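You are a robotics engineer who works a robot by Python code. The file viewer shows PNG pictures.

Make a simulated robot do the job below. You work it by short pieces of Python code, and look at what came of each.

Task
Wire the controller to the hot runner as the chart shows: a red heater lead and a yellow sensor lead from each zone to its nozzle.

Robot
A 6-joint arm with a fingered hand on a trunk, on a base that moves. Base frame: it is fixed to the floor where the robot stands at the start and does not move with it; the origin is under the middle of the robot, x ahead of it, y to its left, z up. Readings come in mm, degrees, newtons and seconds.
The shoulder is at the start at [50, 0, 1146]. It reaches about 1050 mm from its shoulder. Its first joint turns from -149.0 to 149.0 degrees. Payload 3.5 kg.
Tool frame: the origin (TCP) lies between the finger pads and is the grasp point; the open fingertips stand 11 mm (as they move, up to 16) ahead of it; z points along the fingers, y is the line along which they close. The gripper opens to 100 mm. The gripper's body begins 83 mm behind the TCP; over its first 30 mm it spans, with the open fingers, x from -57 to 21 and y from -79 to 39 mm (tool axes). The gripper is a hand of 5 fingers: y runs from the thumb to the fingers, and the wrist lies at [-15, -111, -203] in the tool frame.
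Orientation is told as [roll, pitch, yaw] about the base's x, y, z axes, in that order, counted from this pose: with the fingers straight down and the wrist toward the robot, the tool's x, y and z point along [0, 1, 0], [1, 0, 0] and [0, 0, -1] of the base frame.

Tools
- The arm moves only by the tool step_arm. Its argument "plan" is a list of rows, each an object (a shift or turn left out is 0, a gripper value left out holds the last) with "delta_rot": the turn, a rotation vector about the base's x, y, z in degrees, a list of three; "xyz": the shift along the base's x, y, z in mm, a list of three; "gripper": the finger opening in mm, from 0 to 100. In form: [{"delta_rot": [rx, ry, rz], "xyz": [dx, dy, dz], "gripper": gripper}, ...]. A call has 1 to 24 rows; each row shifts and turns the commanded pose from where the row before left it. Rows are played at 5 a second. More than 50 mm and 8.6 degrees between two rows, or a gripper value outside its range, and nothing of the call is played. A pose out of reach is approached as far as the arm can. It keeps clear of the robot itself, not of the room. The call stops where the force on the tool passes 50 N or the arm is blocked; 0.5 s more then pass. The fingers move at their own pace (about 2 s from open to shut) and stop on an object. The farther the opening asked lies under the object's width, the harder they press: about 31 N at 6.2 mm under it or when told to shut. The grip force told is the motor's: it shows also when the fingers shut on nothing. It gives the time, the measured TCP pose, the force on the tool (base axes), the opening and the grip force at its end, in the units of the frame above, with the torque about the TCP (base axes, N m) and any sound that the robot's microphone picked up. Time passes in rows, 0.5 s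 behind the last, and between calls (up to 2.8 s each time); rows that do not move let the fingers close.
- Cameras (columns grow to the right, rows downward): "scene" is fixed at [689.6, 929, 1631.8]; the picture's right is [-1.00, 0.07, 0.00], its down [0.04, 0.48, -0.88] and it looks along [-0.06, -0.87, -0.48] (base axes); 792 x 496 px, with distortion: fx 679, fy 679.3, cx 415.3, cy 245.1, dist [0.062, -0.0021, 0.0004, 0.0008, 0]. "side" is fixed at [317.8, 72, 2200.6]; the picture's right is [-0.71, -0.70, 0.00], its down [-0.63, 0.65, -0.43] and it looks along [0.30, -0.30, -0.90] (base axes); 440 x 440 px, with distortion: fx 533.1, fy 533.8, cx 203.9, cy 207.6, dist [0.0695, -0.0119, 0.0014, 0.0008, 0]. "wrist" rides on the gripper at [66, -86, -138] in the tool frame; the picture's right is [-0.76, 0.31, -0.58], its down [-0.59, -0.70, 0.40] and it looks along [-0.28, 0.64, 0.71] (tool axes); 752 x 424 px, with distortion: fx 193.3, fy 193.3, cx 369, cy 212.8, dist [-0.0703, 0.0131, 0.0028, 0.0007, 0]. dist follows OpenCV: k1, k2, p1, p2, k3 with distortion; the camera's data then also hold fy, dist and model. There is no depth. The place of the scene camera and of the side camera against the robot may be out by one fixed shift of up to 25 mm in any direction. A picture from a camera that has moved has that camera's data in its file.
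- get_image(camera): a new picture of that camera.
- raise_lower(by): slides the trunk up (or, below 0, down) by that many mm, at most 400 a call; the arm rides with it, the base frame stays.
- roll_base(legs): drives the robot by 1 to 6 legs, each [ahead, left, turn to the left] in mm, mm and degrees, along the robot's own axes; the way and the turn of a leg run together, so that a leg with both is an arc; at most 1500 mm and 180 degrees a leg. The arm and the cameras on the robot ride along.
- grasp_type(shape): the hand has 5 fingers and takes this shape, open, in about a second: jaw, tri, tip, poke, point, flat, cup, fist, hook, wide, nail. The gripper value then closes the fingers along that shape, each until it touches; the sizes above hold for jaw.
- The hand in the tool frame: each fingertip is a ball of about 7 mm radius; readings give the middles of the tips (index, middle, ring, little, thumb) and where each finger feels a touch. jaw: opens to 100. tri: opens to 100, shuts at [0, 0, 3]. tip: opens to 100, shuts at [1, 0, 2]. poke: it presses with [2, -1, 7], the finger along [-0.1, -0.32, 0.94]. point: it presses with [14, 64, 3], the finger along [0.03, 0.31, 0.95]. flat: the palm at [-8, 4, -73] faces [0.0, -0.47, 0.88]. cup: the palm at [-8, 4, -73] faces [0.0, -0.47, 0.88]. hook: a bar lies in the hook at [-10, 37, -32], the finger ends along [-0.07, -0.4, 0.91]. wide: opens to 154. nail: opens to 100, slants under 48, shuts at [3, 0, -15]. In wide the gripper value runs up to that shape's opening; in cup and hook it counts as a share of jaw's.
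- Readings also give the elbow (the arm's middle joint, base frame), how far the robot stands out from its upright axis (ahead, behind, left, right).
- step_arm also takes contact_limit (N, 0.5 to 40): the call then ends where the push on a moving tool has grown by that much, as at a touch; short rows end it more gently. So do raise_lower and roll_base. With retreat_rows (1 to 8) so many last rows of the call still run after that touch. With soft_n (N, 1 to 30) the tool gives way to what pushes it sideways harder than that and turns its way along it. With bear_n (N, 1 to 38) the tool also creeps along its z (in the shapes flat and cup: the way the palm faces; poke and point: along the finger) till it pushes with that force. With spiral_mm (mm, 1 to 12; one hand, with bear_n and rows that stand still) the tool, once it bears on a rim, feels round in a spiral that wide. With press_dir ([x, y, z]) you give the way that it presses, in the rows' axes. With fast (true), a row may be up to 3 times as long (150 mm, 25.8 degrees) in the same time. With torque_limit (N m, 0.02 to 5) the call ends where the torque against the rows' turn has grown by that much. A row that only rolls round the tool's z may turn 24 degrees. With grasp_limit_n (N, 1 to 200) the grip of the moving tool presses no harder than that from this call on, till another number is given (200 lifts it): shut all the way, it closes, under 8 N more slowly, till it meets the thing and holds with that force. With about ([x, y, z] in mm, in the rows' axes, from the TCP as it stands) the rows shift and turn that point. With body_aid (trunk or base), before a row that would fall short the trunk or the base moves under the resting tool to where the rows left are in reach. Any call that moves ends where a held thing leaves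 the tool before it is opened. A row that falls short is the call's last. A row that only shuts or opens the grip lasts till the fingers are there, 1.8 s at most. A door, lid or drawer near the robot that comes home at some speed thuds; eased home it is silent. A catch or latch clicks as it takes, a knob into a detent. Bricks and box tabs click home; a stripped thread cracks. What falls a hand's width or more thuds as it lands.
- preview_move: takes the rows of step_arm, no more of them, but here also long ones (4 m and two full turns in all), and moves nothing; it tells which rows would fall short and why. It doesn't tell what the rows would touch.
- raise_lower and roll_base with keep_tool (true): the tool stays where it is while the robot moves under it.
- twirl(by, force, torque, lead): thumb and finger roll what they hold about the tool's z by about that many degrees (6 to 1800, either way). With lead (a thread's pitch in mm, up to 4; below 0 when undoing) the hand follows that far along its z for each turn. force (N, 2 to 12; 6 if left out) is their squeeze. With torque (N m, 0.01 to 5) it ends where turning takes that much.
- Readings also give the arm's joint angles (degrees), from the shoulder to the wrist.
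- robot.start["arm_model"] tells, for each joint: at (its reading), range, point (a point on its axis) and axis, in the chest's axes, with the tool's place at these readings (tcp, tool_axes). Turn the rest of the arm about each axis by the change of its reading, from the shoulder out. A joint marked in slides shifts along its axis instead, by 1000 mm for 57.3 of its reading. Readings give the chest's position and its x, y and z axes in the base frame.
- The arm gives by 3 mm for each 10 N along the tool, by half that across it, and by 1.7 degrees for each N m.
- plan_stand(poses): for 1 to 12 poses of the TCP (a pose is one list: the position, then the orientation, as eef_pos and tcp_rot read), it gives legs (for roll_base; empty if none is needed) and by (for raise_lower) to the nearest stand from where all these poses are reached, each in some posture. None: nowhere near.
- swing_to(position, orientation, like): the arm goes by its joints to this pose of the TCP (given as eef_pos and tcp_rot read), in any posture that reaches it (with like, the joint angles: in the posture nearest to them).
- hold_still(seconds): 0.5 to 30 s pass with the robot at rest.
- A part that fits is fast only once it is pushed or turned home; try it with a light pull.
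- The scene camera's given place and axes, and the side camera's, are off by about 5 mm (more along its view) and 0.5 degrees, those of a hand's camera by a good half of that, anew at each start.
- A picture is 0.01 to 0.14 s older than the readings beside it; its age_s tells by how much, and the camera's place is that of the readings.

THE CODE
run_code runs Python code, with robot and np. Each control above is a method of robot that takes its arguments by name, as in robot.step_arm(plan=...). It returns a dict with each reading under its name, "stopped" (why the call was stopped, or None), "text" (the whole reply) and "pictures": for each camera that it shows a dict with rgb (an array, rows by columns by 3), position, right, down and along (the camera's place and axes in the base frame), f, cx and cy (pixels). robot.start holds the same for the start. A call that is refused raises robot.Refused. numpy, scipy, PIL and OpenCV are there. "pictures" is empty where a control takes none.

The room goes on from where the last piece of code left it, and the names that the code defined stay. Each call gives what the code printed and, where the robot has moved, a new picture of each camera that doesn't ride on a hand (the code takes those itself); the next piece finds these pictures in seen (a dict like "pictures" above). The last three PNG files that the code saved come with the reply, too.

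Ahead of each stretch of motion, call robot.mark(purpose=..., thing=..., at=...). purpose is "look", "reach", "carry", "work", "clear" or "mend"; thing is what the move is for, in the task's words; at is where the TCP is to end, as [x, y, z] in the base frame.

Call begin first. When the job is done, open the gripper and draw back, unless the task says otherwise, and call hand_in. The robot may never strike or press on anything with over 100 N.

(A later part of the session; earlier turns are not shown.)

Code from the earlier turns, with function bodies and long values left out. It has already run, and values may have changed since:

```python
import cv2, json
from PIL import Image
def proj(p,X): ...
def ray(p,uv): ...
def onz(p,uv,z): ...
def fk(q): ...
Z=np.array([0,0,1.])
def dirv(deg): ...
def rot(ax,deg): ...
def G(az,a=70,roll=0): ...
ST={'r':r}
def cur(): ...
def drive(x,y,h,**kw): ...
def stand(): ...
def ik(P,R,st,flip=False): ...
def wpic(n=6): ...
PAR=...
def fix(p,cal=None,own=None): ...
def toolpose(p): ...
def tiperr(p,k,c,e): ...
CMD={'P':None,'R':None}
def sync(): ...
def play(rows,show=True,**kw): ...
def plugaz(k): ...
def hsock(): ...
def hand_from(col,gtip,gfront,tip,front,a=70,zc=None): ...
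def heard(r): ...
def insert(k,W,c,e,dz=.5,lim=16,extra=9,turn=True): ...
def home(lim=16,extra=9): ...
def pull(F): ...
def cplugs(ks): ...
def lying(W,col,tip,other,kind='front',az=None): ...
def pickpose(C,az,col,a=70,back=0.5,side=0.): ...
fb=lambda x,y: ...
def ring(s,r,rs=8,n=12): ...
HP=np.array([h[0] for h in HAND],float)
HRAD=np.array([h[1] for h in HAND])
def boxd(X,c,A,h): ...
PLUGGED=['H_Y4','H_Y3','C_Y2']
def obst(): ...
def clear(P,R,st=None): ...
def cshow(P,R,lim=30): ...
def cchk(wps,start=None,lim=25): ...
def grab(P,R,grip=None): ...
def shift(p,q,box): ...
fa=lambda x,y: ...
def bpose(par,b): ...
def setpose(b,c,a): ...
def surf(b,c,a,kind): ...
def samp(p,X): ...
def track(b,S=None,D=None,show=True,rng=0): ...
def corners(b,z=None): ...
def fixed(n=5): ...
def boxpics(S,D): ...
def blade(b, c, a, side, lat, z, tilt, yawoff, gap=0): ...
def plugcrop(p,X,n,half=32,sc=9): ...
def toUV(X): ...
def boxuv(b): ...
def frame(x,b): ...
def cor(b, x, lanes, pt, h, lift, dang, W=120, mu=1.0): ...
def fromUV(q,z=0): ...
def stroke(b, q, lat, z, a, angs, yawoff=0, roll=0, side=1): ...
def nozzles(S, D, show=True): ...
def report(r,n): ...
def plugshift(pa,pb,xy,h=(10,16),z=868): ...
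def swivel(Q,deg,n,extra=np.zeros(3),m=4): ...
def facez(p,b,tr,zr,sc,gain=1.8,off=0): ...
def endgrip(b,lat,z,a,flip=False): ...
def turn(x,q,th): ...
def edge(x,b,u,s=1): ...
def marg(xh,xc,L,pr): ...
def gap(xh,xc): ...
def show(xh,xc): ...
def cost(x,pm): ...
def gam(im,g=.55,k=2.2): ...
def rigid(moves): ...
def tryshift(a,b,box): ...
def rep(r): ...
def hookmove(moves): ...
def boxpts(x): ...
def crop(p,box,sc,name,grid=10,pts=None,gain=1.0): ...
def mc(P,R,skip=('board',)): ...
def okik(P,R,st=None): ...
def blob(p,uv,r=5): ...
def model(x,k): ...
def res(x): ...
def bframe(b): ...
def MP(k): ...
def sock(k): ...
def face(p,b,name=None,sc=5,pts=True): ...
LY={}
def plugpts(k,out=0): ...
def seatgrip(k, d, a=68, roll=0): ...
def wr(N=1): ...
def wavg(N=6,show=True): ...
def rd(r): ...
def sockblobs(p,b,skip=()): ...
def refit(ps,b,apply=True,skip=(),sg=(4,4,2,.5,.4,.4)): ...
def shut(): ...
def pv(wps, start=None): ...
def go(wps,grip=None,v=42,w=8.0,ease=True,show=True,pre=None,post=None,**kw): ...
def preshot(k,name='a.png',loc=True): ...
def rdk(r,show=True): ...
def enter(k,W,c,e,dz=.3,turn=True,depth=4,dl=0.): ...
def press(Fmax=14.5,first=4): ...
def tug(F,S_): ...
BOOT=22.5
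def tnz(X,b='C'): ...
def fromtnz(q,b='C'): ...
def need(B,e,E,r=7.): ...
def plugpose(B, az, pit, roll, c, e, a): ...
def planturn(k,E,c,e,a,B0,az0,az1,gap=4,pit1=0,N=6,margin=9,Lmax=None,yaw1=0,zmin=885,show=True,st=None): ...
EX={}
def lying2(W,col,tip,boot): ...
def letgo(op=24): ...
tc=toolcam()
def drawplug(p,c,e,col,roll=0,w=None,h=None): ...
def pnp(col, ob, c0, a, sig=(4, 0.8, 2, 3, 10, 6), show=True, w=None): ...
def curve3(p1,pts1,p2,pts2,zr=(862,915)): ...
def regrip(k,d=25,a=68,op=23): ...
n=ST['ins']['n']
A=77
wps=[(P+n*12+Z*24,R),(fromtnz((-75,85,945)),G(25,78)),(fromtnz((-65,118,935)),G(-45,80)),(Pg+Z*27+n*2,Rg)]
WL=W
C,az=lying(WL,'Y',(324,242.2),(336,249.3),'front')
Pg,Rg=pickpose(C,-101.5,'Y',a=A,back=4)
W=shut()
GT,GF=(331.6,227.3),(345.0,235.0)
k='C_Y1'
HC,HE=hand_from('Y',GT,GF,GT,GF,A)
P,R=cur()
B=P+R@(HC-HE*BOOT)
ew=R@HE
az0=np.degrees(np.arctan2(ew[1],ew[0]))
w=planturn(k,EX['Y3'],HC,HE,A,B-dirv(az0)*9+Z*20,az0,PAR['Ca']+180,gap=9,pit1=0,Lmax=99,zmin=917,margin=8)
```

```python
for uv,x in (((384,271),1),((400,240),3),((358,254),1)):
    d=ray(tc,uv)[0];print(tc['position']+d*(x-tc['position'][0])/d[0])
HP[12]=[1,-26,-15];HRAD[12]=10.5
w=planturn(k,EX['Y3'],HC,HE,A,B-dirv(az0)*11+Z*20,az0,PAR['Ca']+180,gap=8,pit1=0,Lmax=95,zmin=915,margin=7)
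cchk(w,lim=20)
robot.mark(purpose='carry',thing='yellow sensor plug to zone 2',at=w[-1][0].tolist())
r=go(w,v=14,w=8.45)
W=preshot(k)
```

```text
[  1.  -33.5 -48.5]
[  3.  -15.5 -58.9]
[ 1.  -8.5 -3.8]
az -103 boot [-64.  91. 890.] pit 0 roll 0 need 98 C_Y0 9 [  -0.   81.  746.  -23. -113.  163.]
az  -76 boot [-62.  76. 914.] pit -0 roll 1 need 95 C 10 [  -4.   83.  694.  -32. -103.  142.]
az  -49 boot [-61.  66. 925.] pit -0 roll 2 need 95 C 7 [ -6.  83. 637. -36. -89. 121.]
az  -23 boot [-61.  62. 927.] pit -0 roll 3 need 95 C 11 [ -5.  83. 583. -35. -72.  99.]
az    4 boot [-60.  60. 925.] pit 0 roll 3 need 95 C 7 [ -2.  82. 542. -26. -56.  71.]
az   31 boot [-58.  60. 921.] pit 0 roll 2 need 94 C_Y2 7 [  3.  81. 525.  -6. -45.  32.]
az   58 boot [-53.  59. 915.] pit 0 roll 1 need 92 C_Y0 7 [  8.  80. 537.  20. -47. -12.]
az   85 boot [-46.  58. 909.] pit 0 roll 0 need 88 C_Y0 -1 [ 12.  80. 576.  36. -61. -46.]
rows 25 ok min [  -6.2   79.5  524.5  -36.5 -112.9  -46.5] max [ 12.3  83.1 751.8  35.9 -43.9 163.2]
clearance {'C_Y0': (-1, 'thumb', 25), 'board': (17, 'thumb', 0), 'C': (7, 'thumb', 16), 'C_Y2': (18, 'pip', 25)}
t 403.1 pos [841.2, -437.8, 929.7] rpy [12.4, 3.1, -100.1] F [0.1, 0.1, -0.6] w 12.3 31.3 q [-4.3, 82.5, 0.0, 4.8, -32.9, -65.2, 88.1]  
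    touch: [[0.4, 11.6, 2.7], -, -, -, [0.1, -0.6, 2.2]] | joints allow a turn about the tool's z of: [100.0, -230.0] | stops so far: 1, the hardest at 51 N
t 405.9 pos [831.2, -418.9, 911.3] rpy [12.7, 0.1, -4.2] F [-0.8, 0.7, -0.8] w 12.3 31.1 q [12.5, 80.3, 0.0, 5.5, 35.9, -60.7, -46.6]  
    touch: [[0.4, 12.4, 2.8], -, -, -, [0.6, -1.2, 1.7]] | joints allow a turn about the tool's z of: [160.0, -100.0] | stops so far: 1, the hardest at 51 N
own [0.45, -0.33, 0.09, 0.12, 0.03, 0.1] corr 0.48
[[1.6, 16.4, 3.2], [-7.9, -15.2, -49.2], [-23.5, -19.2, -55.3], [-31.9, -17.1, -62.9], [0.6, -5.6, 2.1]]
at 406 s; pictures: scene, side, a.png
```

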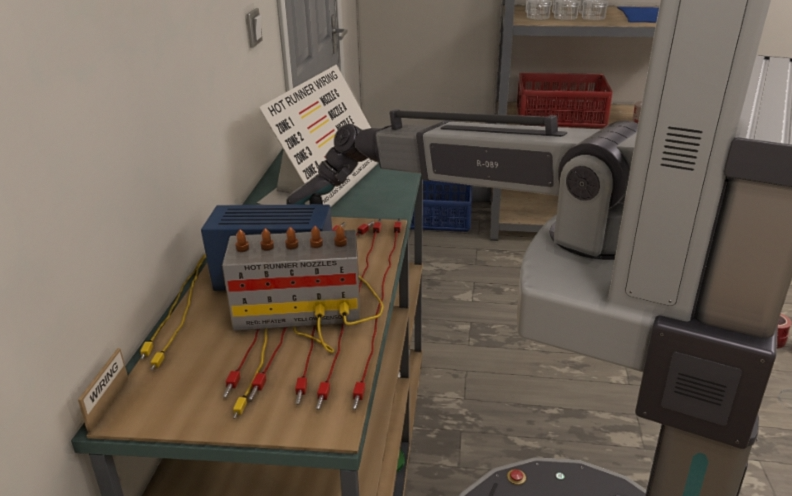

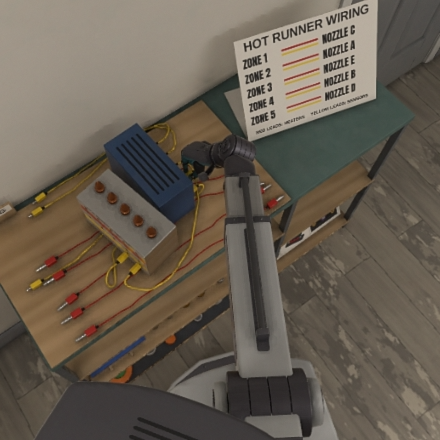

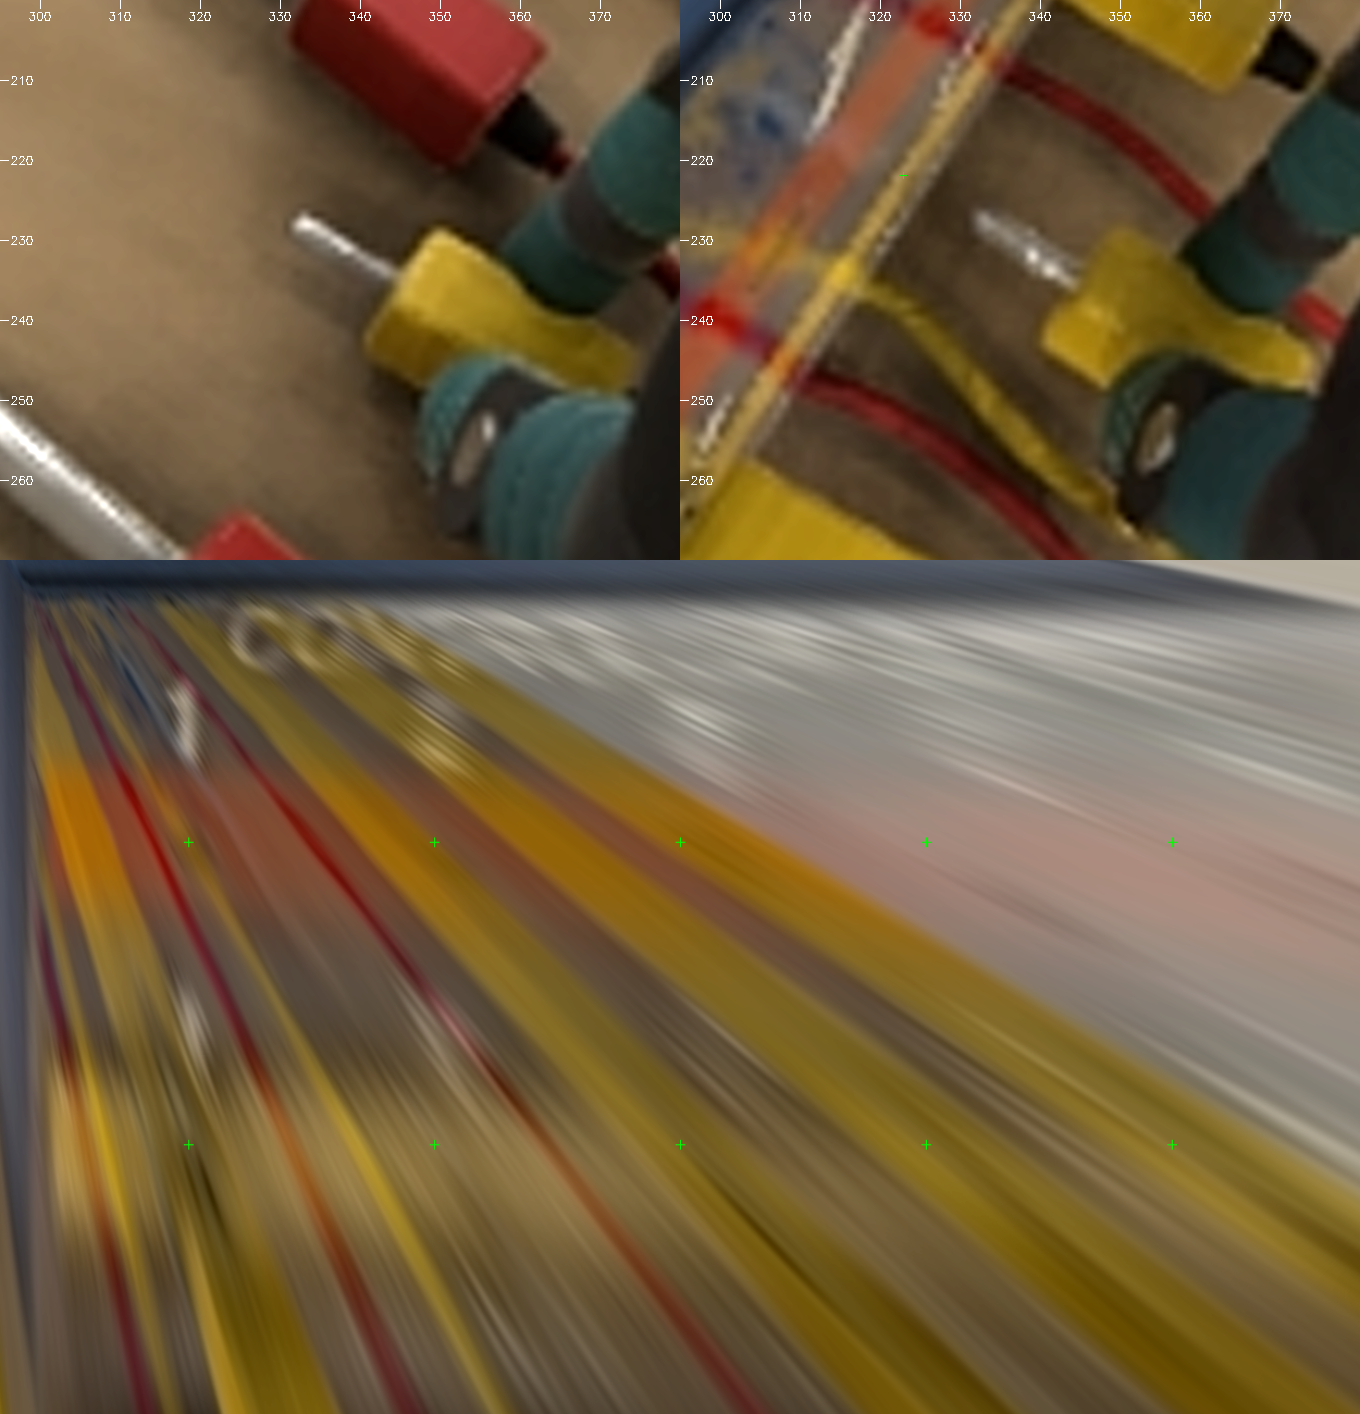

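```python
def press(Fmax=14.5,first=4):
    I=ST['ins'];n,y=I['n'],I['y'];rem=I['PL']-5.5+I['gap']-(I['P0']-CMD['P'])@n+1.5;rows=[]
    if rem>0: m=int(np.ceil(rem/4));rows+=[{'xyz':(-n*rem/m).tolist()}]*m
    rows+=[{'xyz':(-n*2.5-y*1.4).tolist()}]*first;I['side']+=1.4*first
    r=play(rows,show=False,contact_limit=14);F,S_,My,dep=rdk(r);Fp=F
    for i in range(5):
        if heard(r) or F>Fmax: break
        lat=1.4 if S_<7 else 0.;I['side']+=lat;m=2 if F<5 else 1
        r=play([{'xyz':(-n*2.4-y*lat).tolist()}]*m,show=False);F,S_,My,dep=rdk(r)
        if F<Fp+.3 and F>12 and not heard(r): break
        Fp=F
    return bool(heard(r)),F,S_
W['own']=None
HC,HE=hand_from('Y',GT,GF,(331.8,226.9),(345.0,235.2),A)
ok=enter(k,W,HC,HE,dz=0)
if ok:
    ok,F,S_=press()
    if ok: print('holds',tug(F,S_))
W=wpic(4);crop(W,(270,180,420,300),8,'a.png',gain=1.8)
```

```text
c0 [1.3 6.5 5.1] len 14.1 finger mid y 5.3999999999999995
fwd,lat,up,yaw,pitch [-0.1 -0.1 -0.   2.4  0.4] res [-0.1  0.4  0.2 -0.6] c [1.5 6.  4.4] tip [28.8  7.2 10.5]
C_Y1 tip: right -0.11 up -0.74 gap 8.92 | axis right 1.3 up 0.1 deg
depth 1.6 axial 2.0 side 1.0 up 0.6 yaw@pin -0.013 tips [1.6, 16.4, 3.2] [-0.3, -4.6, 1.9] [] 
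depth 14.2 axial 11.3 side 5.2 up 4.0 yaw@pin -0.029 tips [-0.4, 18.0, 4.2] [-0.5, -2.6, 0.5] ['heard: snap'] 
depth 11.8 axial -5.4 side 0.3 up 1.6 yaw@pin 0.127 tips [1.4, 17.3, 3.6] [2.2, -3.9, 1.6] [] 
holds True
at 411 s; pictures: scene, side, a.png
```

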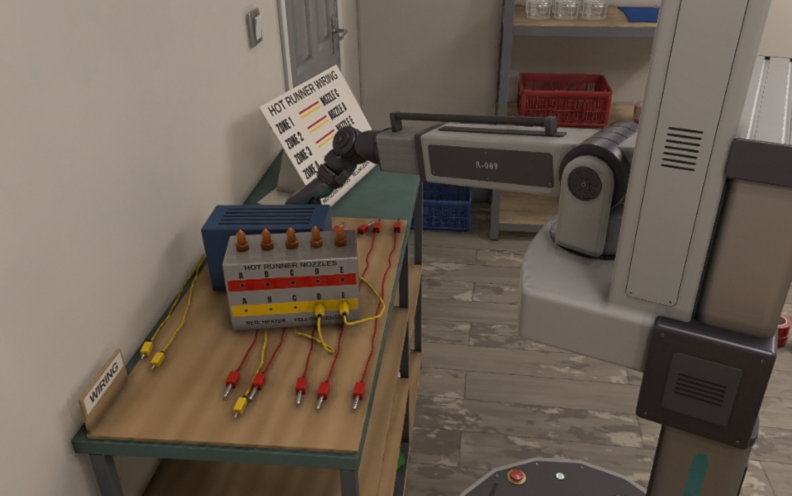

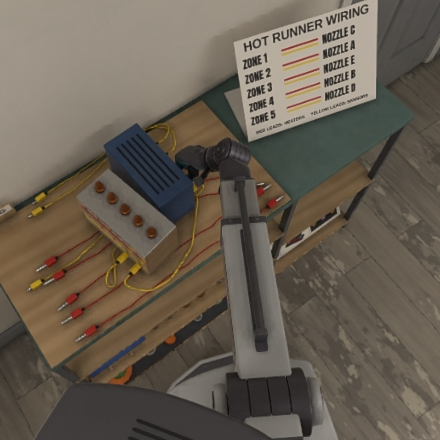

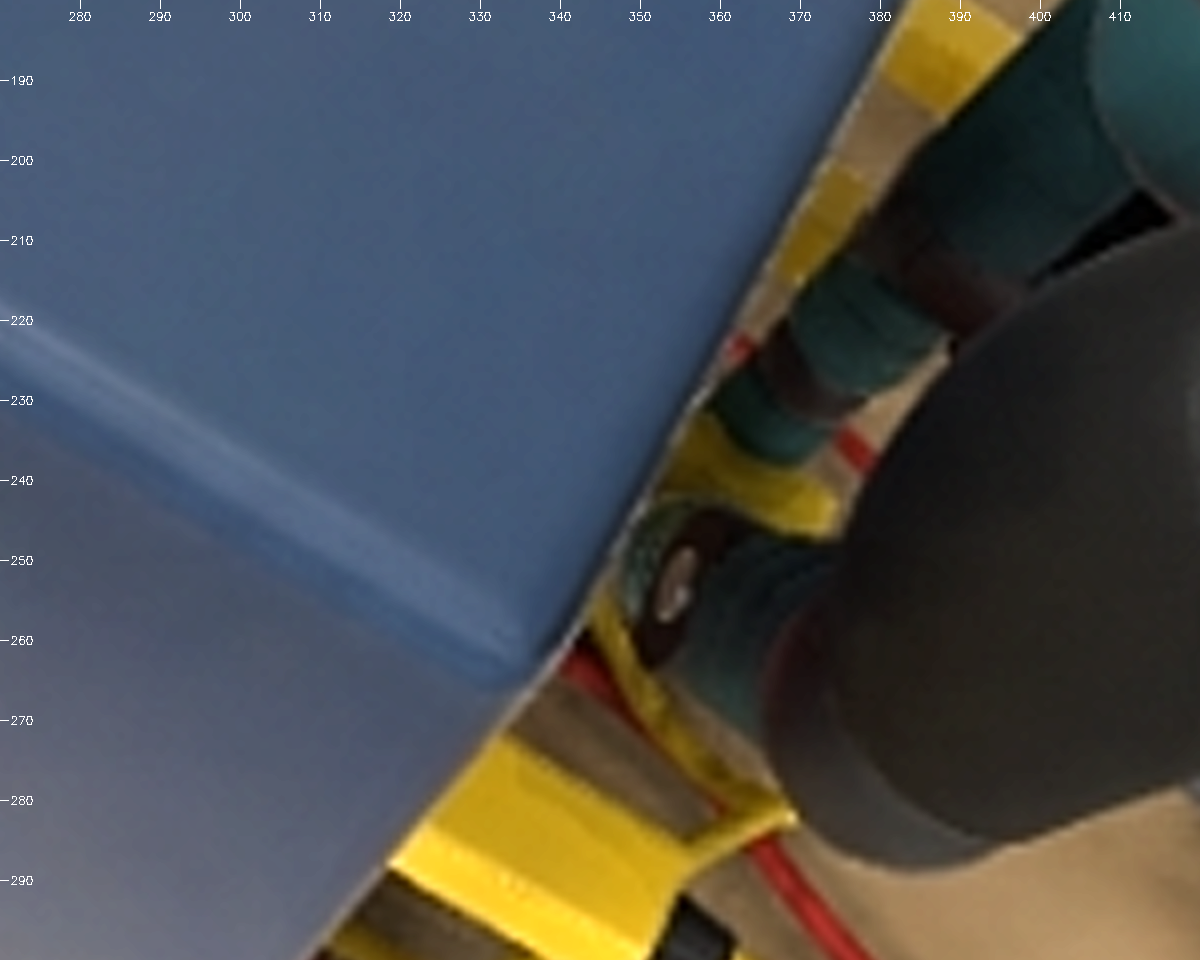

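```python
PLUGGED.append('C_Y1')
crop(WL,(300,115,400,245),9,'a.png',gain=1.4)
S,D=fixed(5);crop(D,(140,130,300,290),8,'b.png',gain=1.5)
LY['R1']=lying2(WL,'R',(286.8,258.3),(340.8,307.8));LY['R2']=lying2(WL,'R',(312.7,194.5),(355.3,231.7))
```

```text
plug [ 849.3 -521.6  868.5] az -115.8 len 64.8 boot [-17. 119. 868.]
plug [ 770.7 -523.7  868.5] az -115.5 len 64.4 boot [-95. 129. 868.]
at 411 s; pictures: a.png, b.png
```

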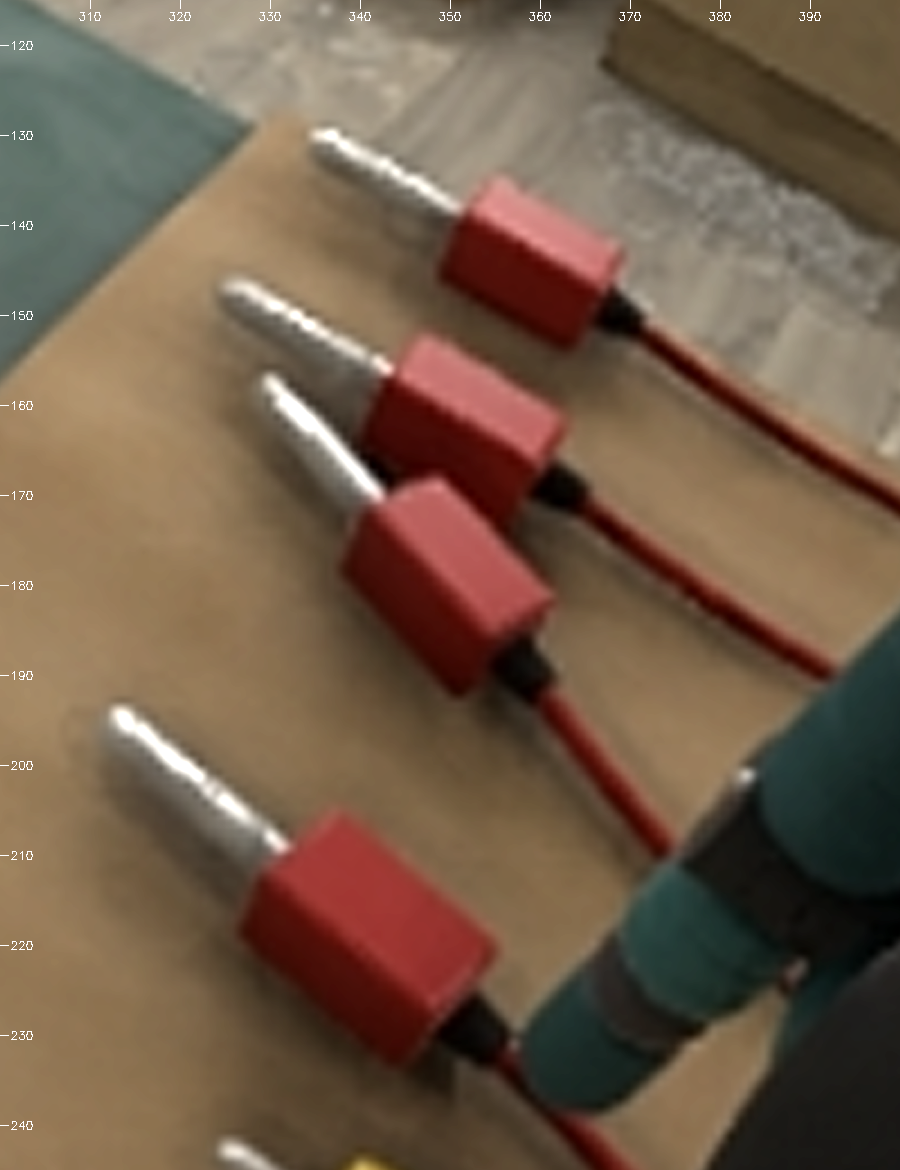

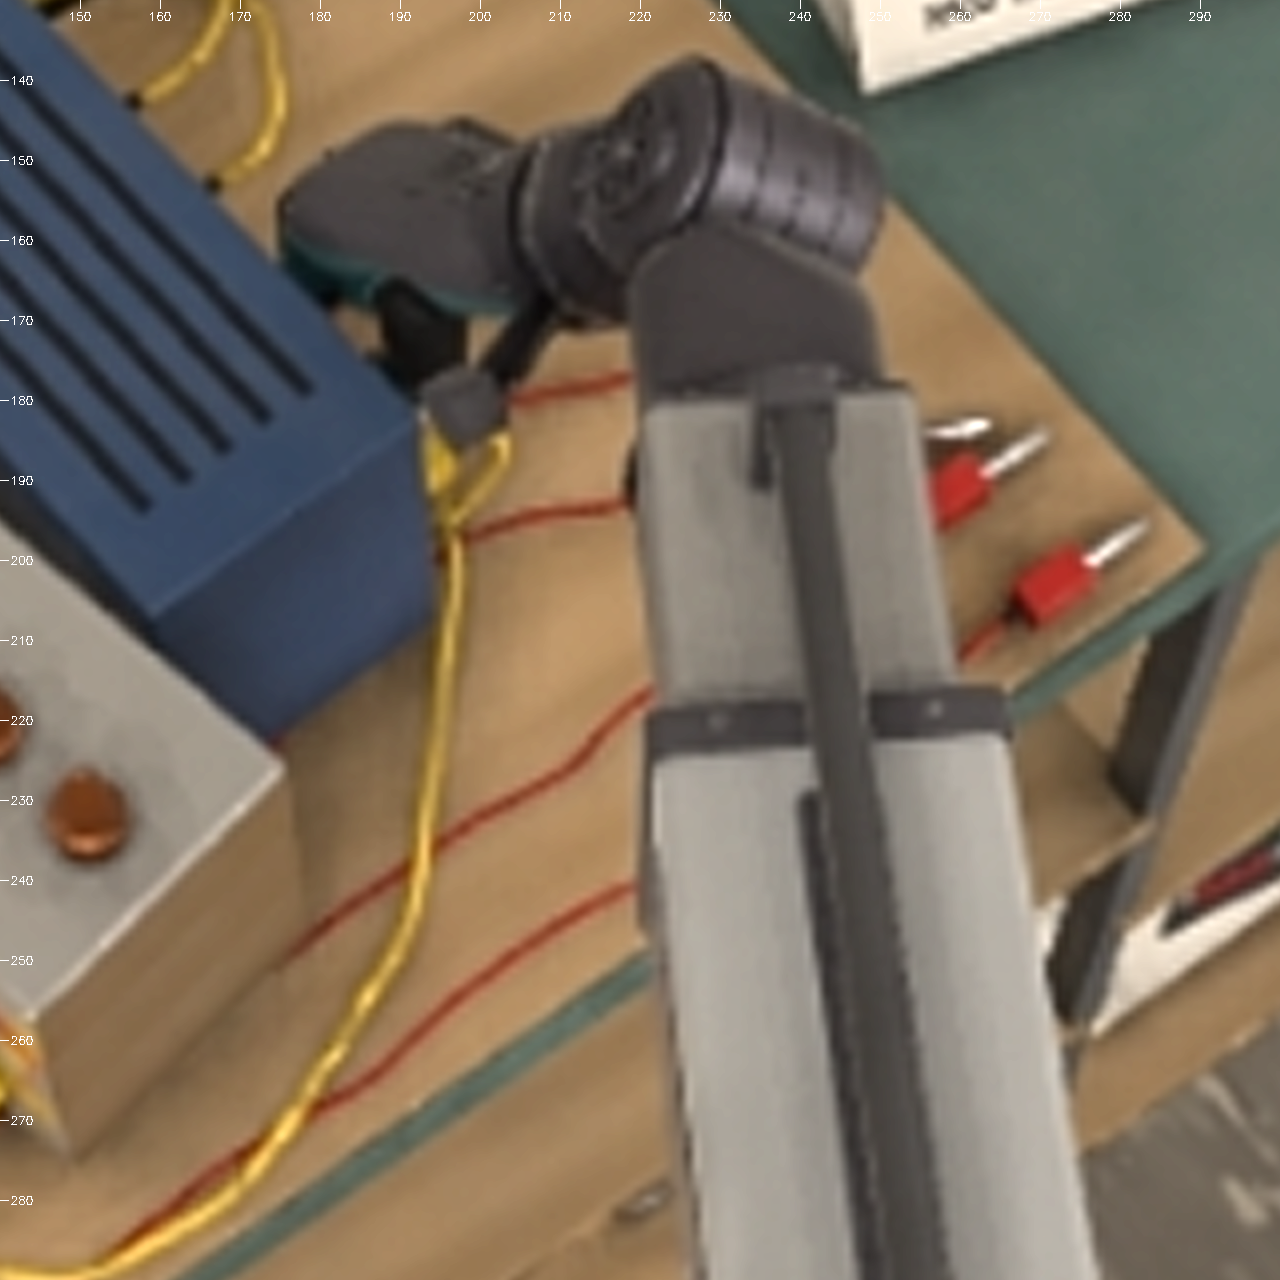

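```python
LY['R3']=lying2(WL,'R',(329.3,157),(360.3,191.7));LY['R4']=lying2(WL,'R',(324.8,146.7),(364.5,170));LY['R5']=lying2(WL,'R',(334.5,129.7),(370.7,151))
print('side view: R3 at back corner',tnz(onz(fix(D),[(175,222.5)],862.5)[0]),'R4 exit',tnz(onz(fix(D),[(176,250)],862.5)[0]))
for st in [stand(),(345,5,-30,1204),(330,20,-35,1204),(350,50,-40,1204),(355,90,-45,1204),(325,-10,-30,1204)]:
    print(np.round(st),'u',round(toUV(st[:2])[0]))
    for nm in ('R1','R2','R3','R4','R5'):
        C,az=LY[nm];Pg,Rg=pickpose(C,az+5,'R',a=74,back=7);q=ik(Pg+Z*25,Rg,st);c_=clear(Pg,Rg,st);kk=min((k_ for k_ in c_ if k_!='board'),key=lambda k_:c_[k_][0]);print('   ',nm,q.round(),kk,round(c_[kk][0]),c_[kk][1])
    for kk in ('C_R0','C_R2','C_R4'):
        P_,R_=seatgrip(kk,55,72);P2,R2=seatgrip(kk,22,72);print('   ',kk,ik(P_,R_,st).round(),ik(P2,R2,st).round()[2])
```

```text
plug [ 707.1 -527.8  868.5] az -126.1 len 66.3 boot [-154.  140.  868.]
plug [ 673.  -532.6  868.5] az -101.4 len 64.8 boot [-197.  145.  868.]
plug [ 623.8 -531.1  868.5] az -101.0 len 66.0 boot [-246.  148.  868.]
side view: R3 at back corner [-120.2  -69.6  862.5] R4 exit [-184.4 -117.6  862.5]
[ 253.  -59.  -30. 1203.] u 259
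    R1 [   0.   82.  801.  -21. -116.  172.] C_Y1 17 kn
    R2 [   4.   81.  736.  -23. -114.  169.] C_Y0 24 kn
    R3 [   8.   81.  705.  -19. -116.  175.] C_Y0 54 palm
    R4 [   7.   80.  635.  -31. -105.  153.] C 51 boom
    R5 [  10.   79.  595.  -32. -103.  150.] C 62 j6
    C_R0 [ 18.  85. 561.  39. -70. -45.] 539.0
    C_R2 [ 12.  85. 631.  37. -67. -40.] 612.0
    C_R4 [  8.  86. 705.  36. -64. -36.] 689.0
[ 345    5  -30 1204] u 340
    R1 [   8.   81.  762.  -25. -113.  165.] C_Y1 17 kn
    R2 [  12.   81.  704.  -27. -110.  161.] C_Y0 24 kn
    R3 [  17.   80.  682.  -24. -112.  166.] C 45 boom
    R4 [ 18.  79. 611. -35. -99. 144.] C 46 boom
    R5 [ 21.  79. 578. -36. -96. 142.] C 61 boom
    C_R0 [ 29.  85. 557.  40. -77. -54.] 531.0
    C_R2 [ 22.  85. 615.  40. -73. -49.] 592.0
    C_R4 [ 17.  86. 681.  38. -70. -44.] 659.0
[ 330   20  -35 1204] u 323
    R1 [   3.   82.  783.  -25. -113.  165.] C_Y1 17 kn
    R2 [   7.   81.  724.  -27. -111.  161.] C_Y0 24 kn
    R3 [  12.   81.  702.  -24. -113.  166.] C 45 boom
    R4 [  12.   80.  631.  -35. -100.  145.] C 46 boom
    R5 [ 16.  79. 597. -36. -97. 142.] C 61 boom
    C_R0 [ 23.  85. 576.  40. -77. -53.] 550.0
    C_R2 [ 17.  85. 635.  39. -73. -48.] 612.0
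    C_R4 [ 11.  86. 701.  38. -69. -43.] 680.0
[ 350   50  -40 1204] u 338
    R1 [   0.   82.  786.  -26. -112.  162.] C_Y1 17 kn
    R2 [   4.   81.  730.  -28. -110.  159.] C_Y0 24 kn
    R3 [  10.   81.  710.  -25. -112.  164.] C 42 boom
    R4 [ 10.  80. 640. -36. -98. 142.] C 44 boom
    R5 [ 14.  79. 608. -37. -96. 139.] C 59 boom
    C_R0 [ 21.  85. 590.  40. -78. -55.] 564.0
    C_R2 [ 14.  85. 646.  40. -74. -50.] 622.0
    C_R4 [  9.  86. 709.  39. -71. -46.] 687.0
[ 355   90  -45 1204] u 336
    R1 [  -3.   82.  809.  -27. -111.  160.] noz 14 boom
    R2 [   2.   81.  754.  -29. -109.  156.] C_Y0 24 kn
    R3 [   7.   81.  737.  -27. -111.  162.] C 40 boom
    R4 [  7.  80. 667. -36. -97. 140.] C 42 boom
    R5 [ 11.  80. 636. -37. -95. 138.] C 57 boom
    C_R0 [ 18.  86. 622.  41. -80. -57.] 594.0
    C_R2 [ 11.  86. 675.  40. -76. -52.] 650.0
    C_R4 [  6.  86. 736.  39. -72. -47.] 713.0
[ 325  -10  -30 1204] u 322
    R1 [   6.   81.  769.  -24. -114.  166.] C_Y1 17 kn
    R2 [  10.   81.  709.  -26. -111.  163.] C_Y0 24 kn
    R3 [  15.   80.  685.  -23. -113.  168.] C 47 boom
    R4 [  15.   79.  614.  -34. -100.  146.] C 48 boom
    R5 [ 19.  79. 579. -35. -98. 144.] C 62 j6
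    C_R0 [ 26.  85. 555.  40. -75. -52.] 530.0
    C_R2 [ 20.  85. 616.  39. -71. -47.] 594.0
    C_R4 [ 15.  86. 684.  38. -68. -42.] 664.0
at 411 s; pictures: none, as the robot has not moved
```

```python
C,az=LY['R3'];A=72;Pg,Rg=pickpose(C,az+6,'R',a=A,back=7)
robot.mark(purpose='reach',thing='red heater lead for zone 3',at=Pg.tolist())
P,R=letgo(24);n=ST['ins']['n']
wps=[(P+n*12+Z*26,R),(fromtnz((-60,100,960)),G(25,76))]
b=stand();new=(340,42,-44);M=rot(Z,new[2]-b[2]);Pe=np.array([new[0],new[1],0])+M@(wps[-1][0]-np.array([b[0],b[1],0]));print(Pe,tnz(Pe));cshow(Pe,M@wps[-1][1],60)
cchk(wps,lim=25)
go(wps,v=24,w=8.45,post=[])
drive(*new);sync();print(cur()[0],stand())
S,D=fixed(5);crop(D,(140,130,300,290),8,'b.png',gain=1.5)
W=wpic(5);WM=W
Image.fromarray(cv2.resize(np.clip(W['rgb']*1.3,0,255).astype(np.uint8),None,fx=1.9,fy=1.9,interpolation=cv2.INTER_CUBIC)).save('a.png')
```

```text
[ 786.2 -500.1  960. ] [-89.2 123.9 960. ]
{}
rows 10 ok min [  7.3  80.3 525.2  -8.7 -63.3 -46.5] max [ 12.4  84.7 567.3  36.1 -45.4  36.1]
clearance {'C': (7, 'pip', 0), 'C_Y2': (17, 'pip', 0), 'C_Y0': (-1, 'thumb', 0), 'C_Y1': (16, 'pip', 0)}
t 414.0 pos [818.4, -479.5, 958.1] rpy [14.3, -0.3, -65.2] F [0.5, 0.2, -0.1] w 25.1 0.1 q [7.6, 84.4, 0.0, 2.7, -8.3, -45.6, 36.0]  
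    joints allow a turn about the tool's z of: [130.0, -170.0] | stops so far: 1, the hardest at 51 N
t 415.3 pos [783.9, -504.5, 959.4] rpy [14.4, -0.1, -79.2] F [-0.2, -0.3, -0.9] w 25.1 0.0 q [7.7, 84.3, 0.0, 2.7, -8.2, -45.5, 35.7]  
    stops so far: 1, the hardest at 51 N
base (338.4, 42.7, -44.13293063664771, 1202.0)
[ 783.9 -504.5  959.4] (338.4, 42.7, -44.13293063664771, 1202.0)
at 415 s; pictures: scene, side, b.png, a.png
```

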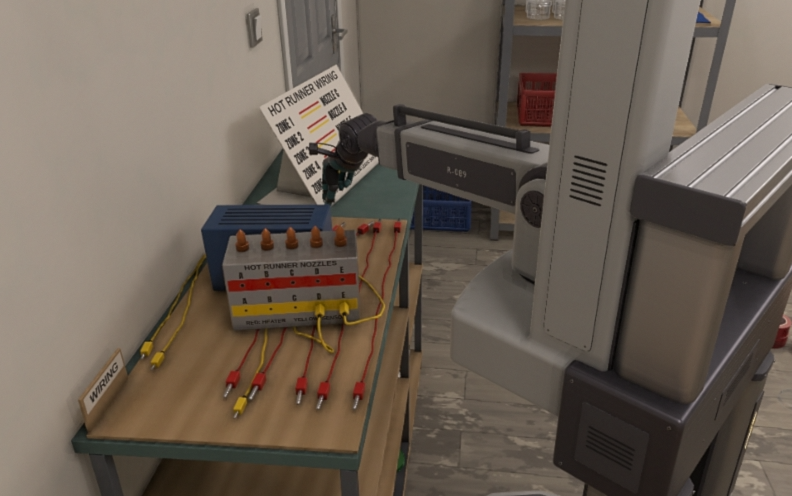

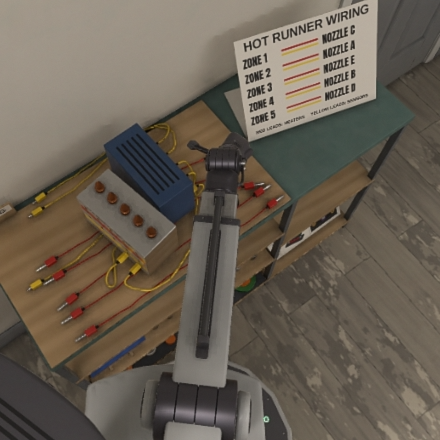

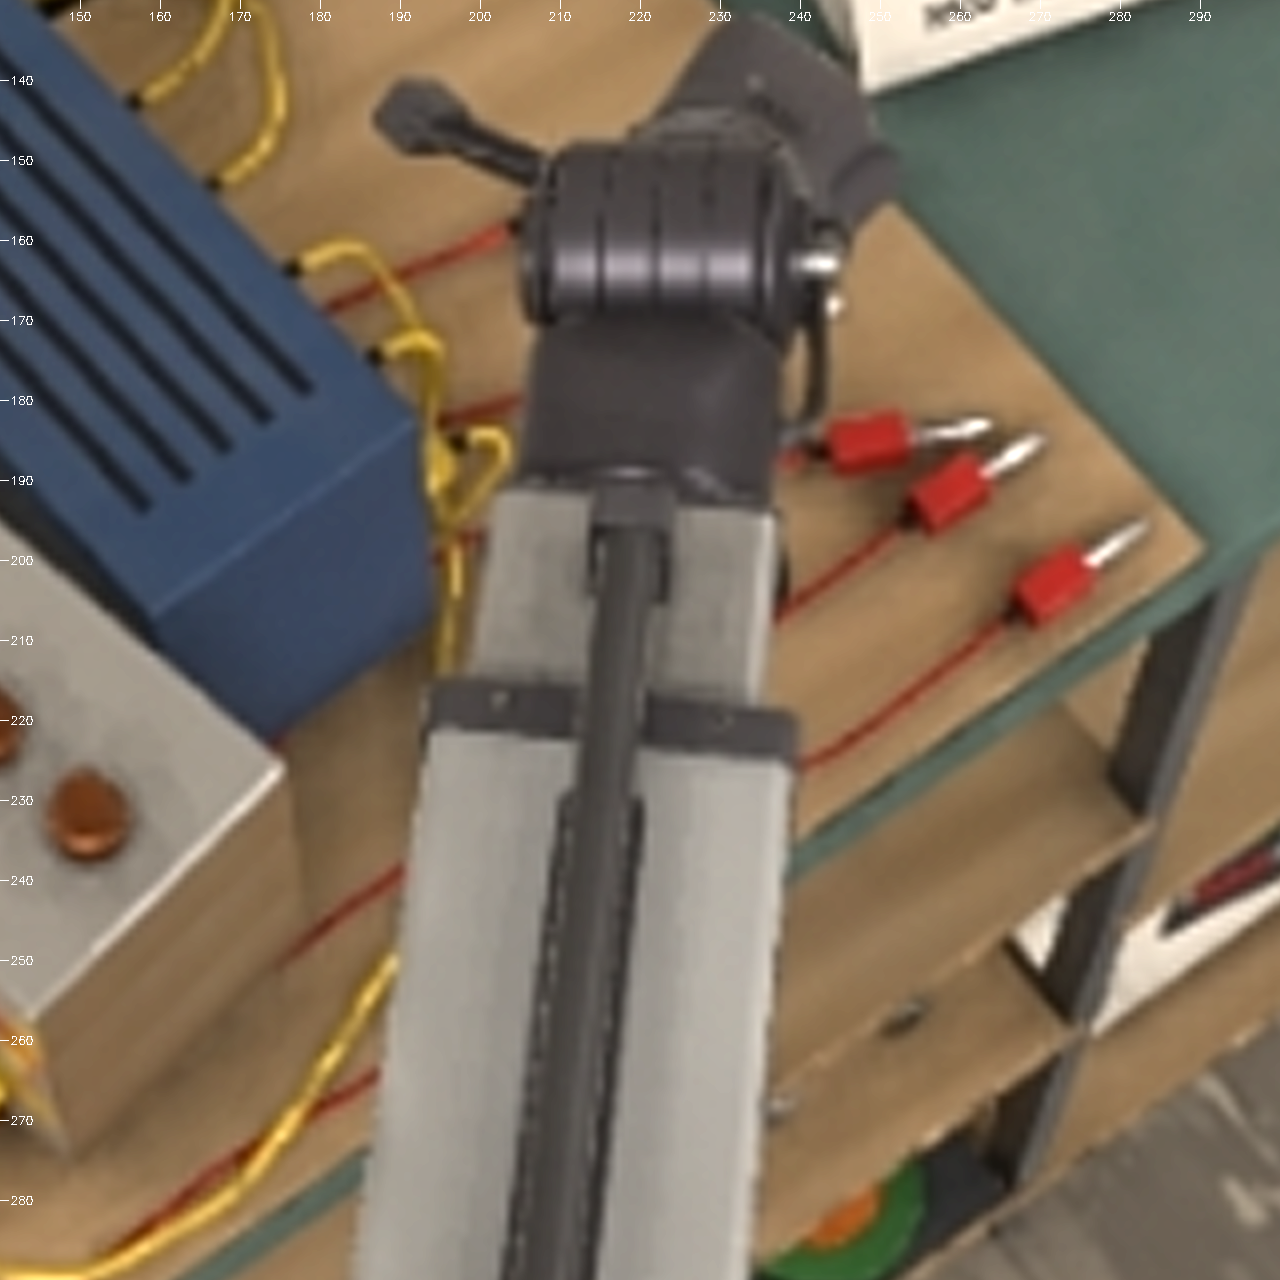

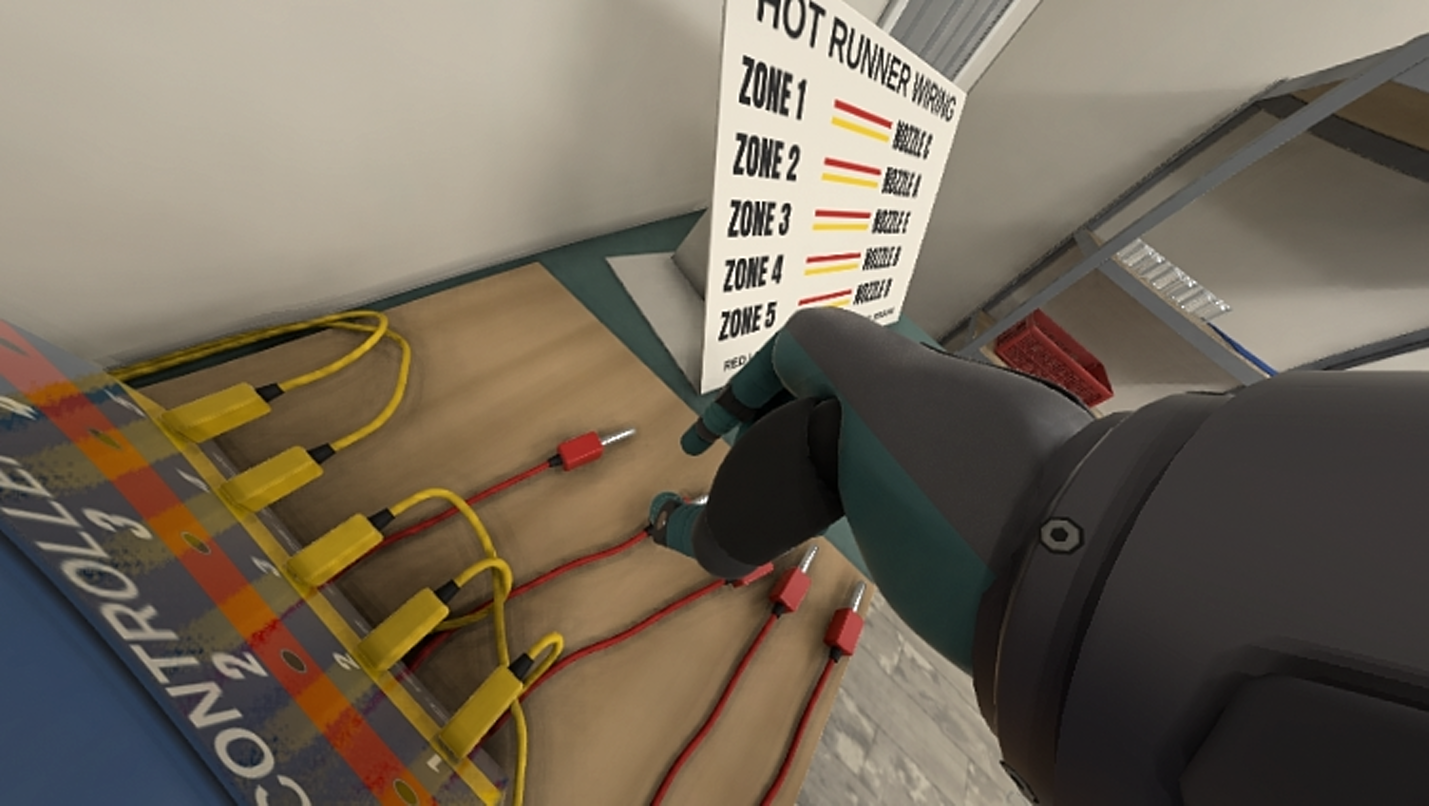

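```python
C,az=LY['R3'];A=72;Pg,Rg=pickpose(C,az+6,'R',a=A,back=8)
wps=[(np.array([745,-512,935.]),G(-55,76)),(Pg+Z*27,Rg)]
cchk(wps,lim=30)
go(wps,grip=27,v=20,w=8.45)
W=wpic(5);WN=W
Image.fromarray(cv2.resize(np.clip(W['rgb']*1.3,0,255).astype(np.uint8),None,fx=1.9,fy=1.9,interpolation=cv2.INTER_CUBIC)).save('b.png')
crop(W,(280,190,400,310),10,'a.png',gain=1.5,pts=proj(fix(W),[C,C+dirv(az)*44,C+dirv(az)*14]))
crop(WM,(60,180,310,424),5,'c.png',gain=1.6)
```

```text
rows 18 ok min [  -1.    80.8  526.7  -39.8 -112.    35.9] max [  7.6  84.6 707.8  -8.2 -45.8 165.5]
clearance {}
t 419.1 pos [714.6, -515.9, 899.7] rpy [18.0, -0.3, 149.9] F [0.4, 0.0, 0.7] w 29.5 0.0 q [3.3, 80.6, 0.0, 13.0, -26.7, -112.0, 165.6]  
    joints allow a turn about the tool's z of: [0.0, -330.0] | stops so far: 1, the hardest at 51 N
at 419 s; pictures: scene, side, b.png, a.png, c.png
```

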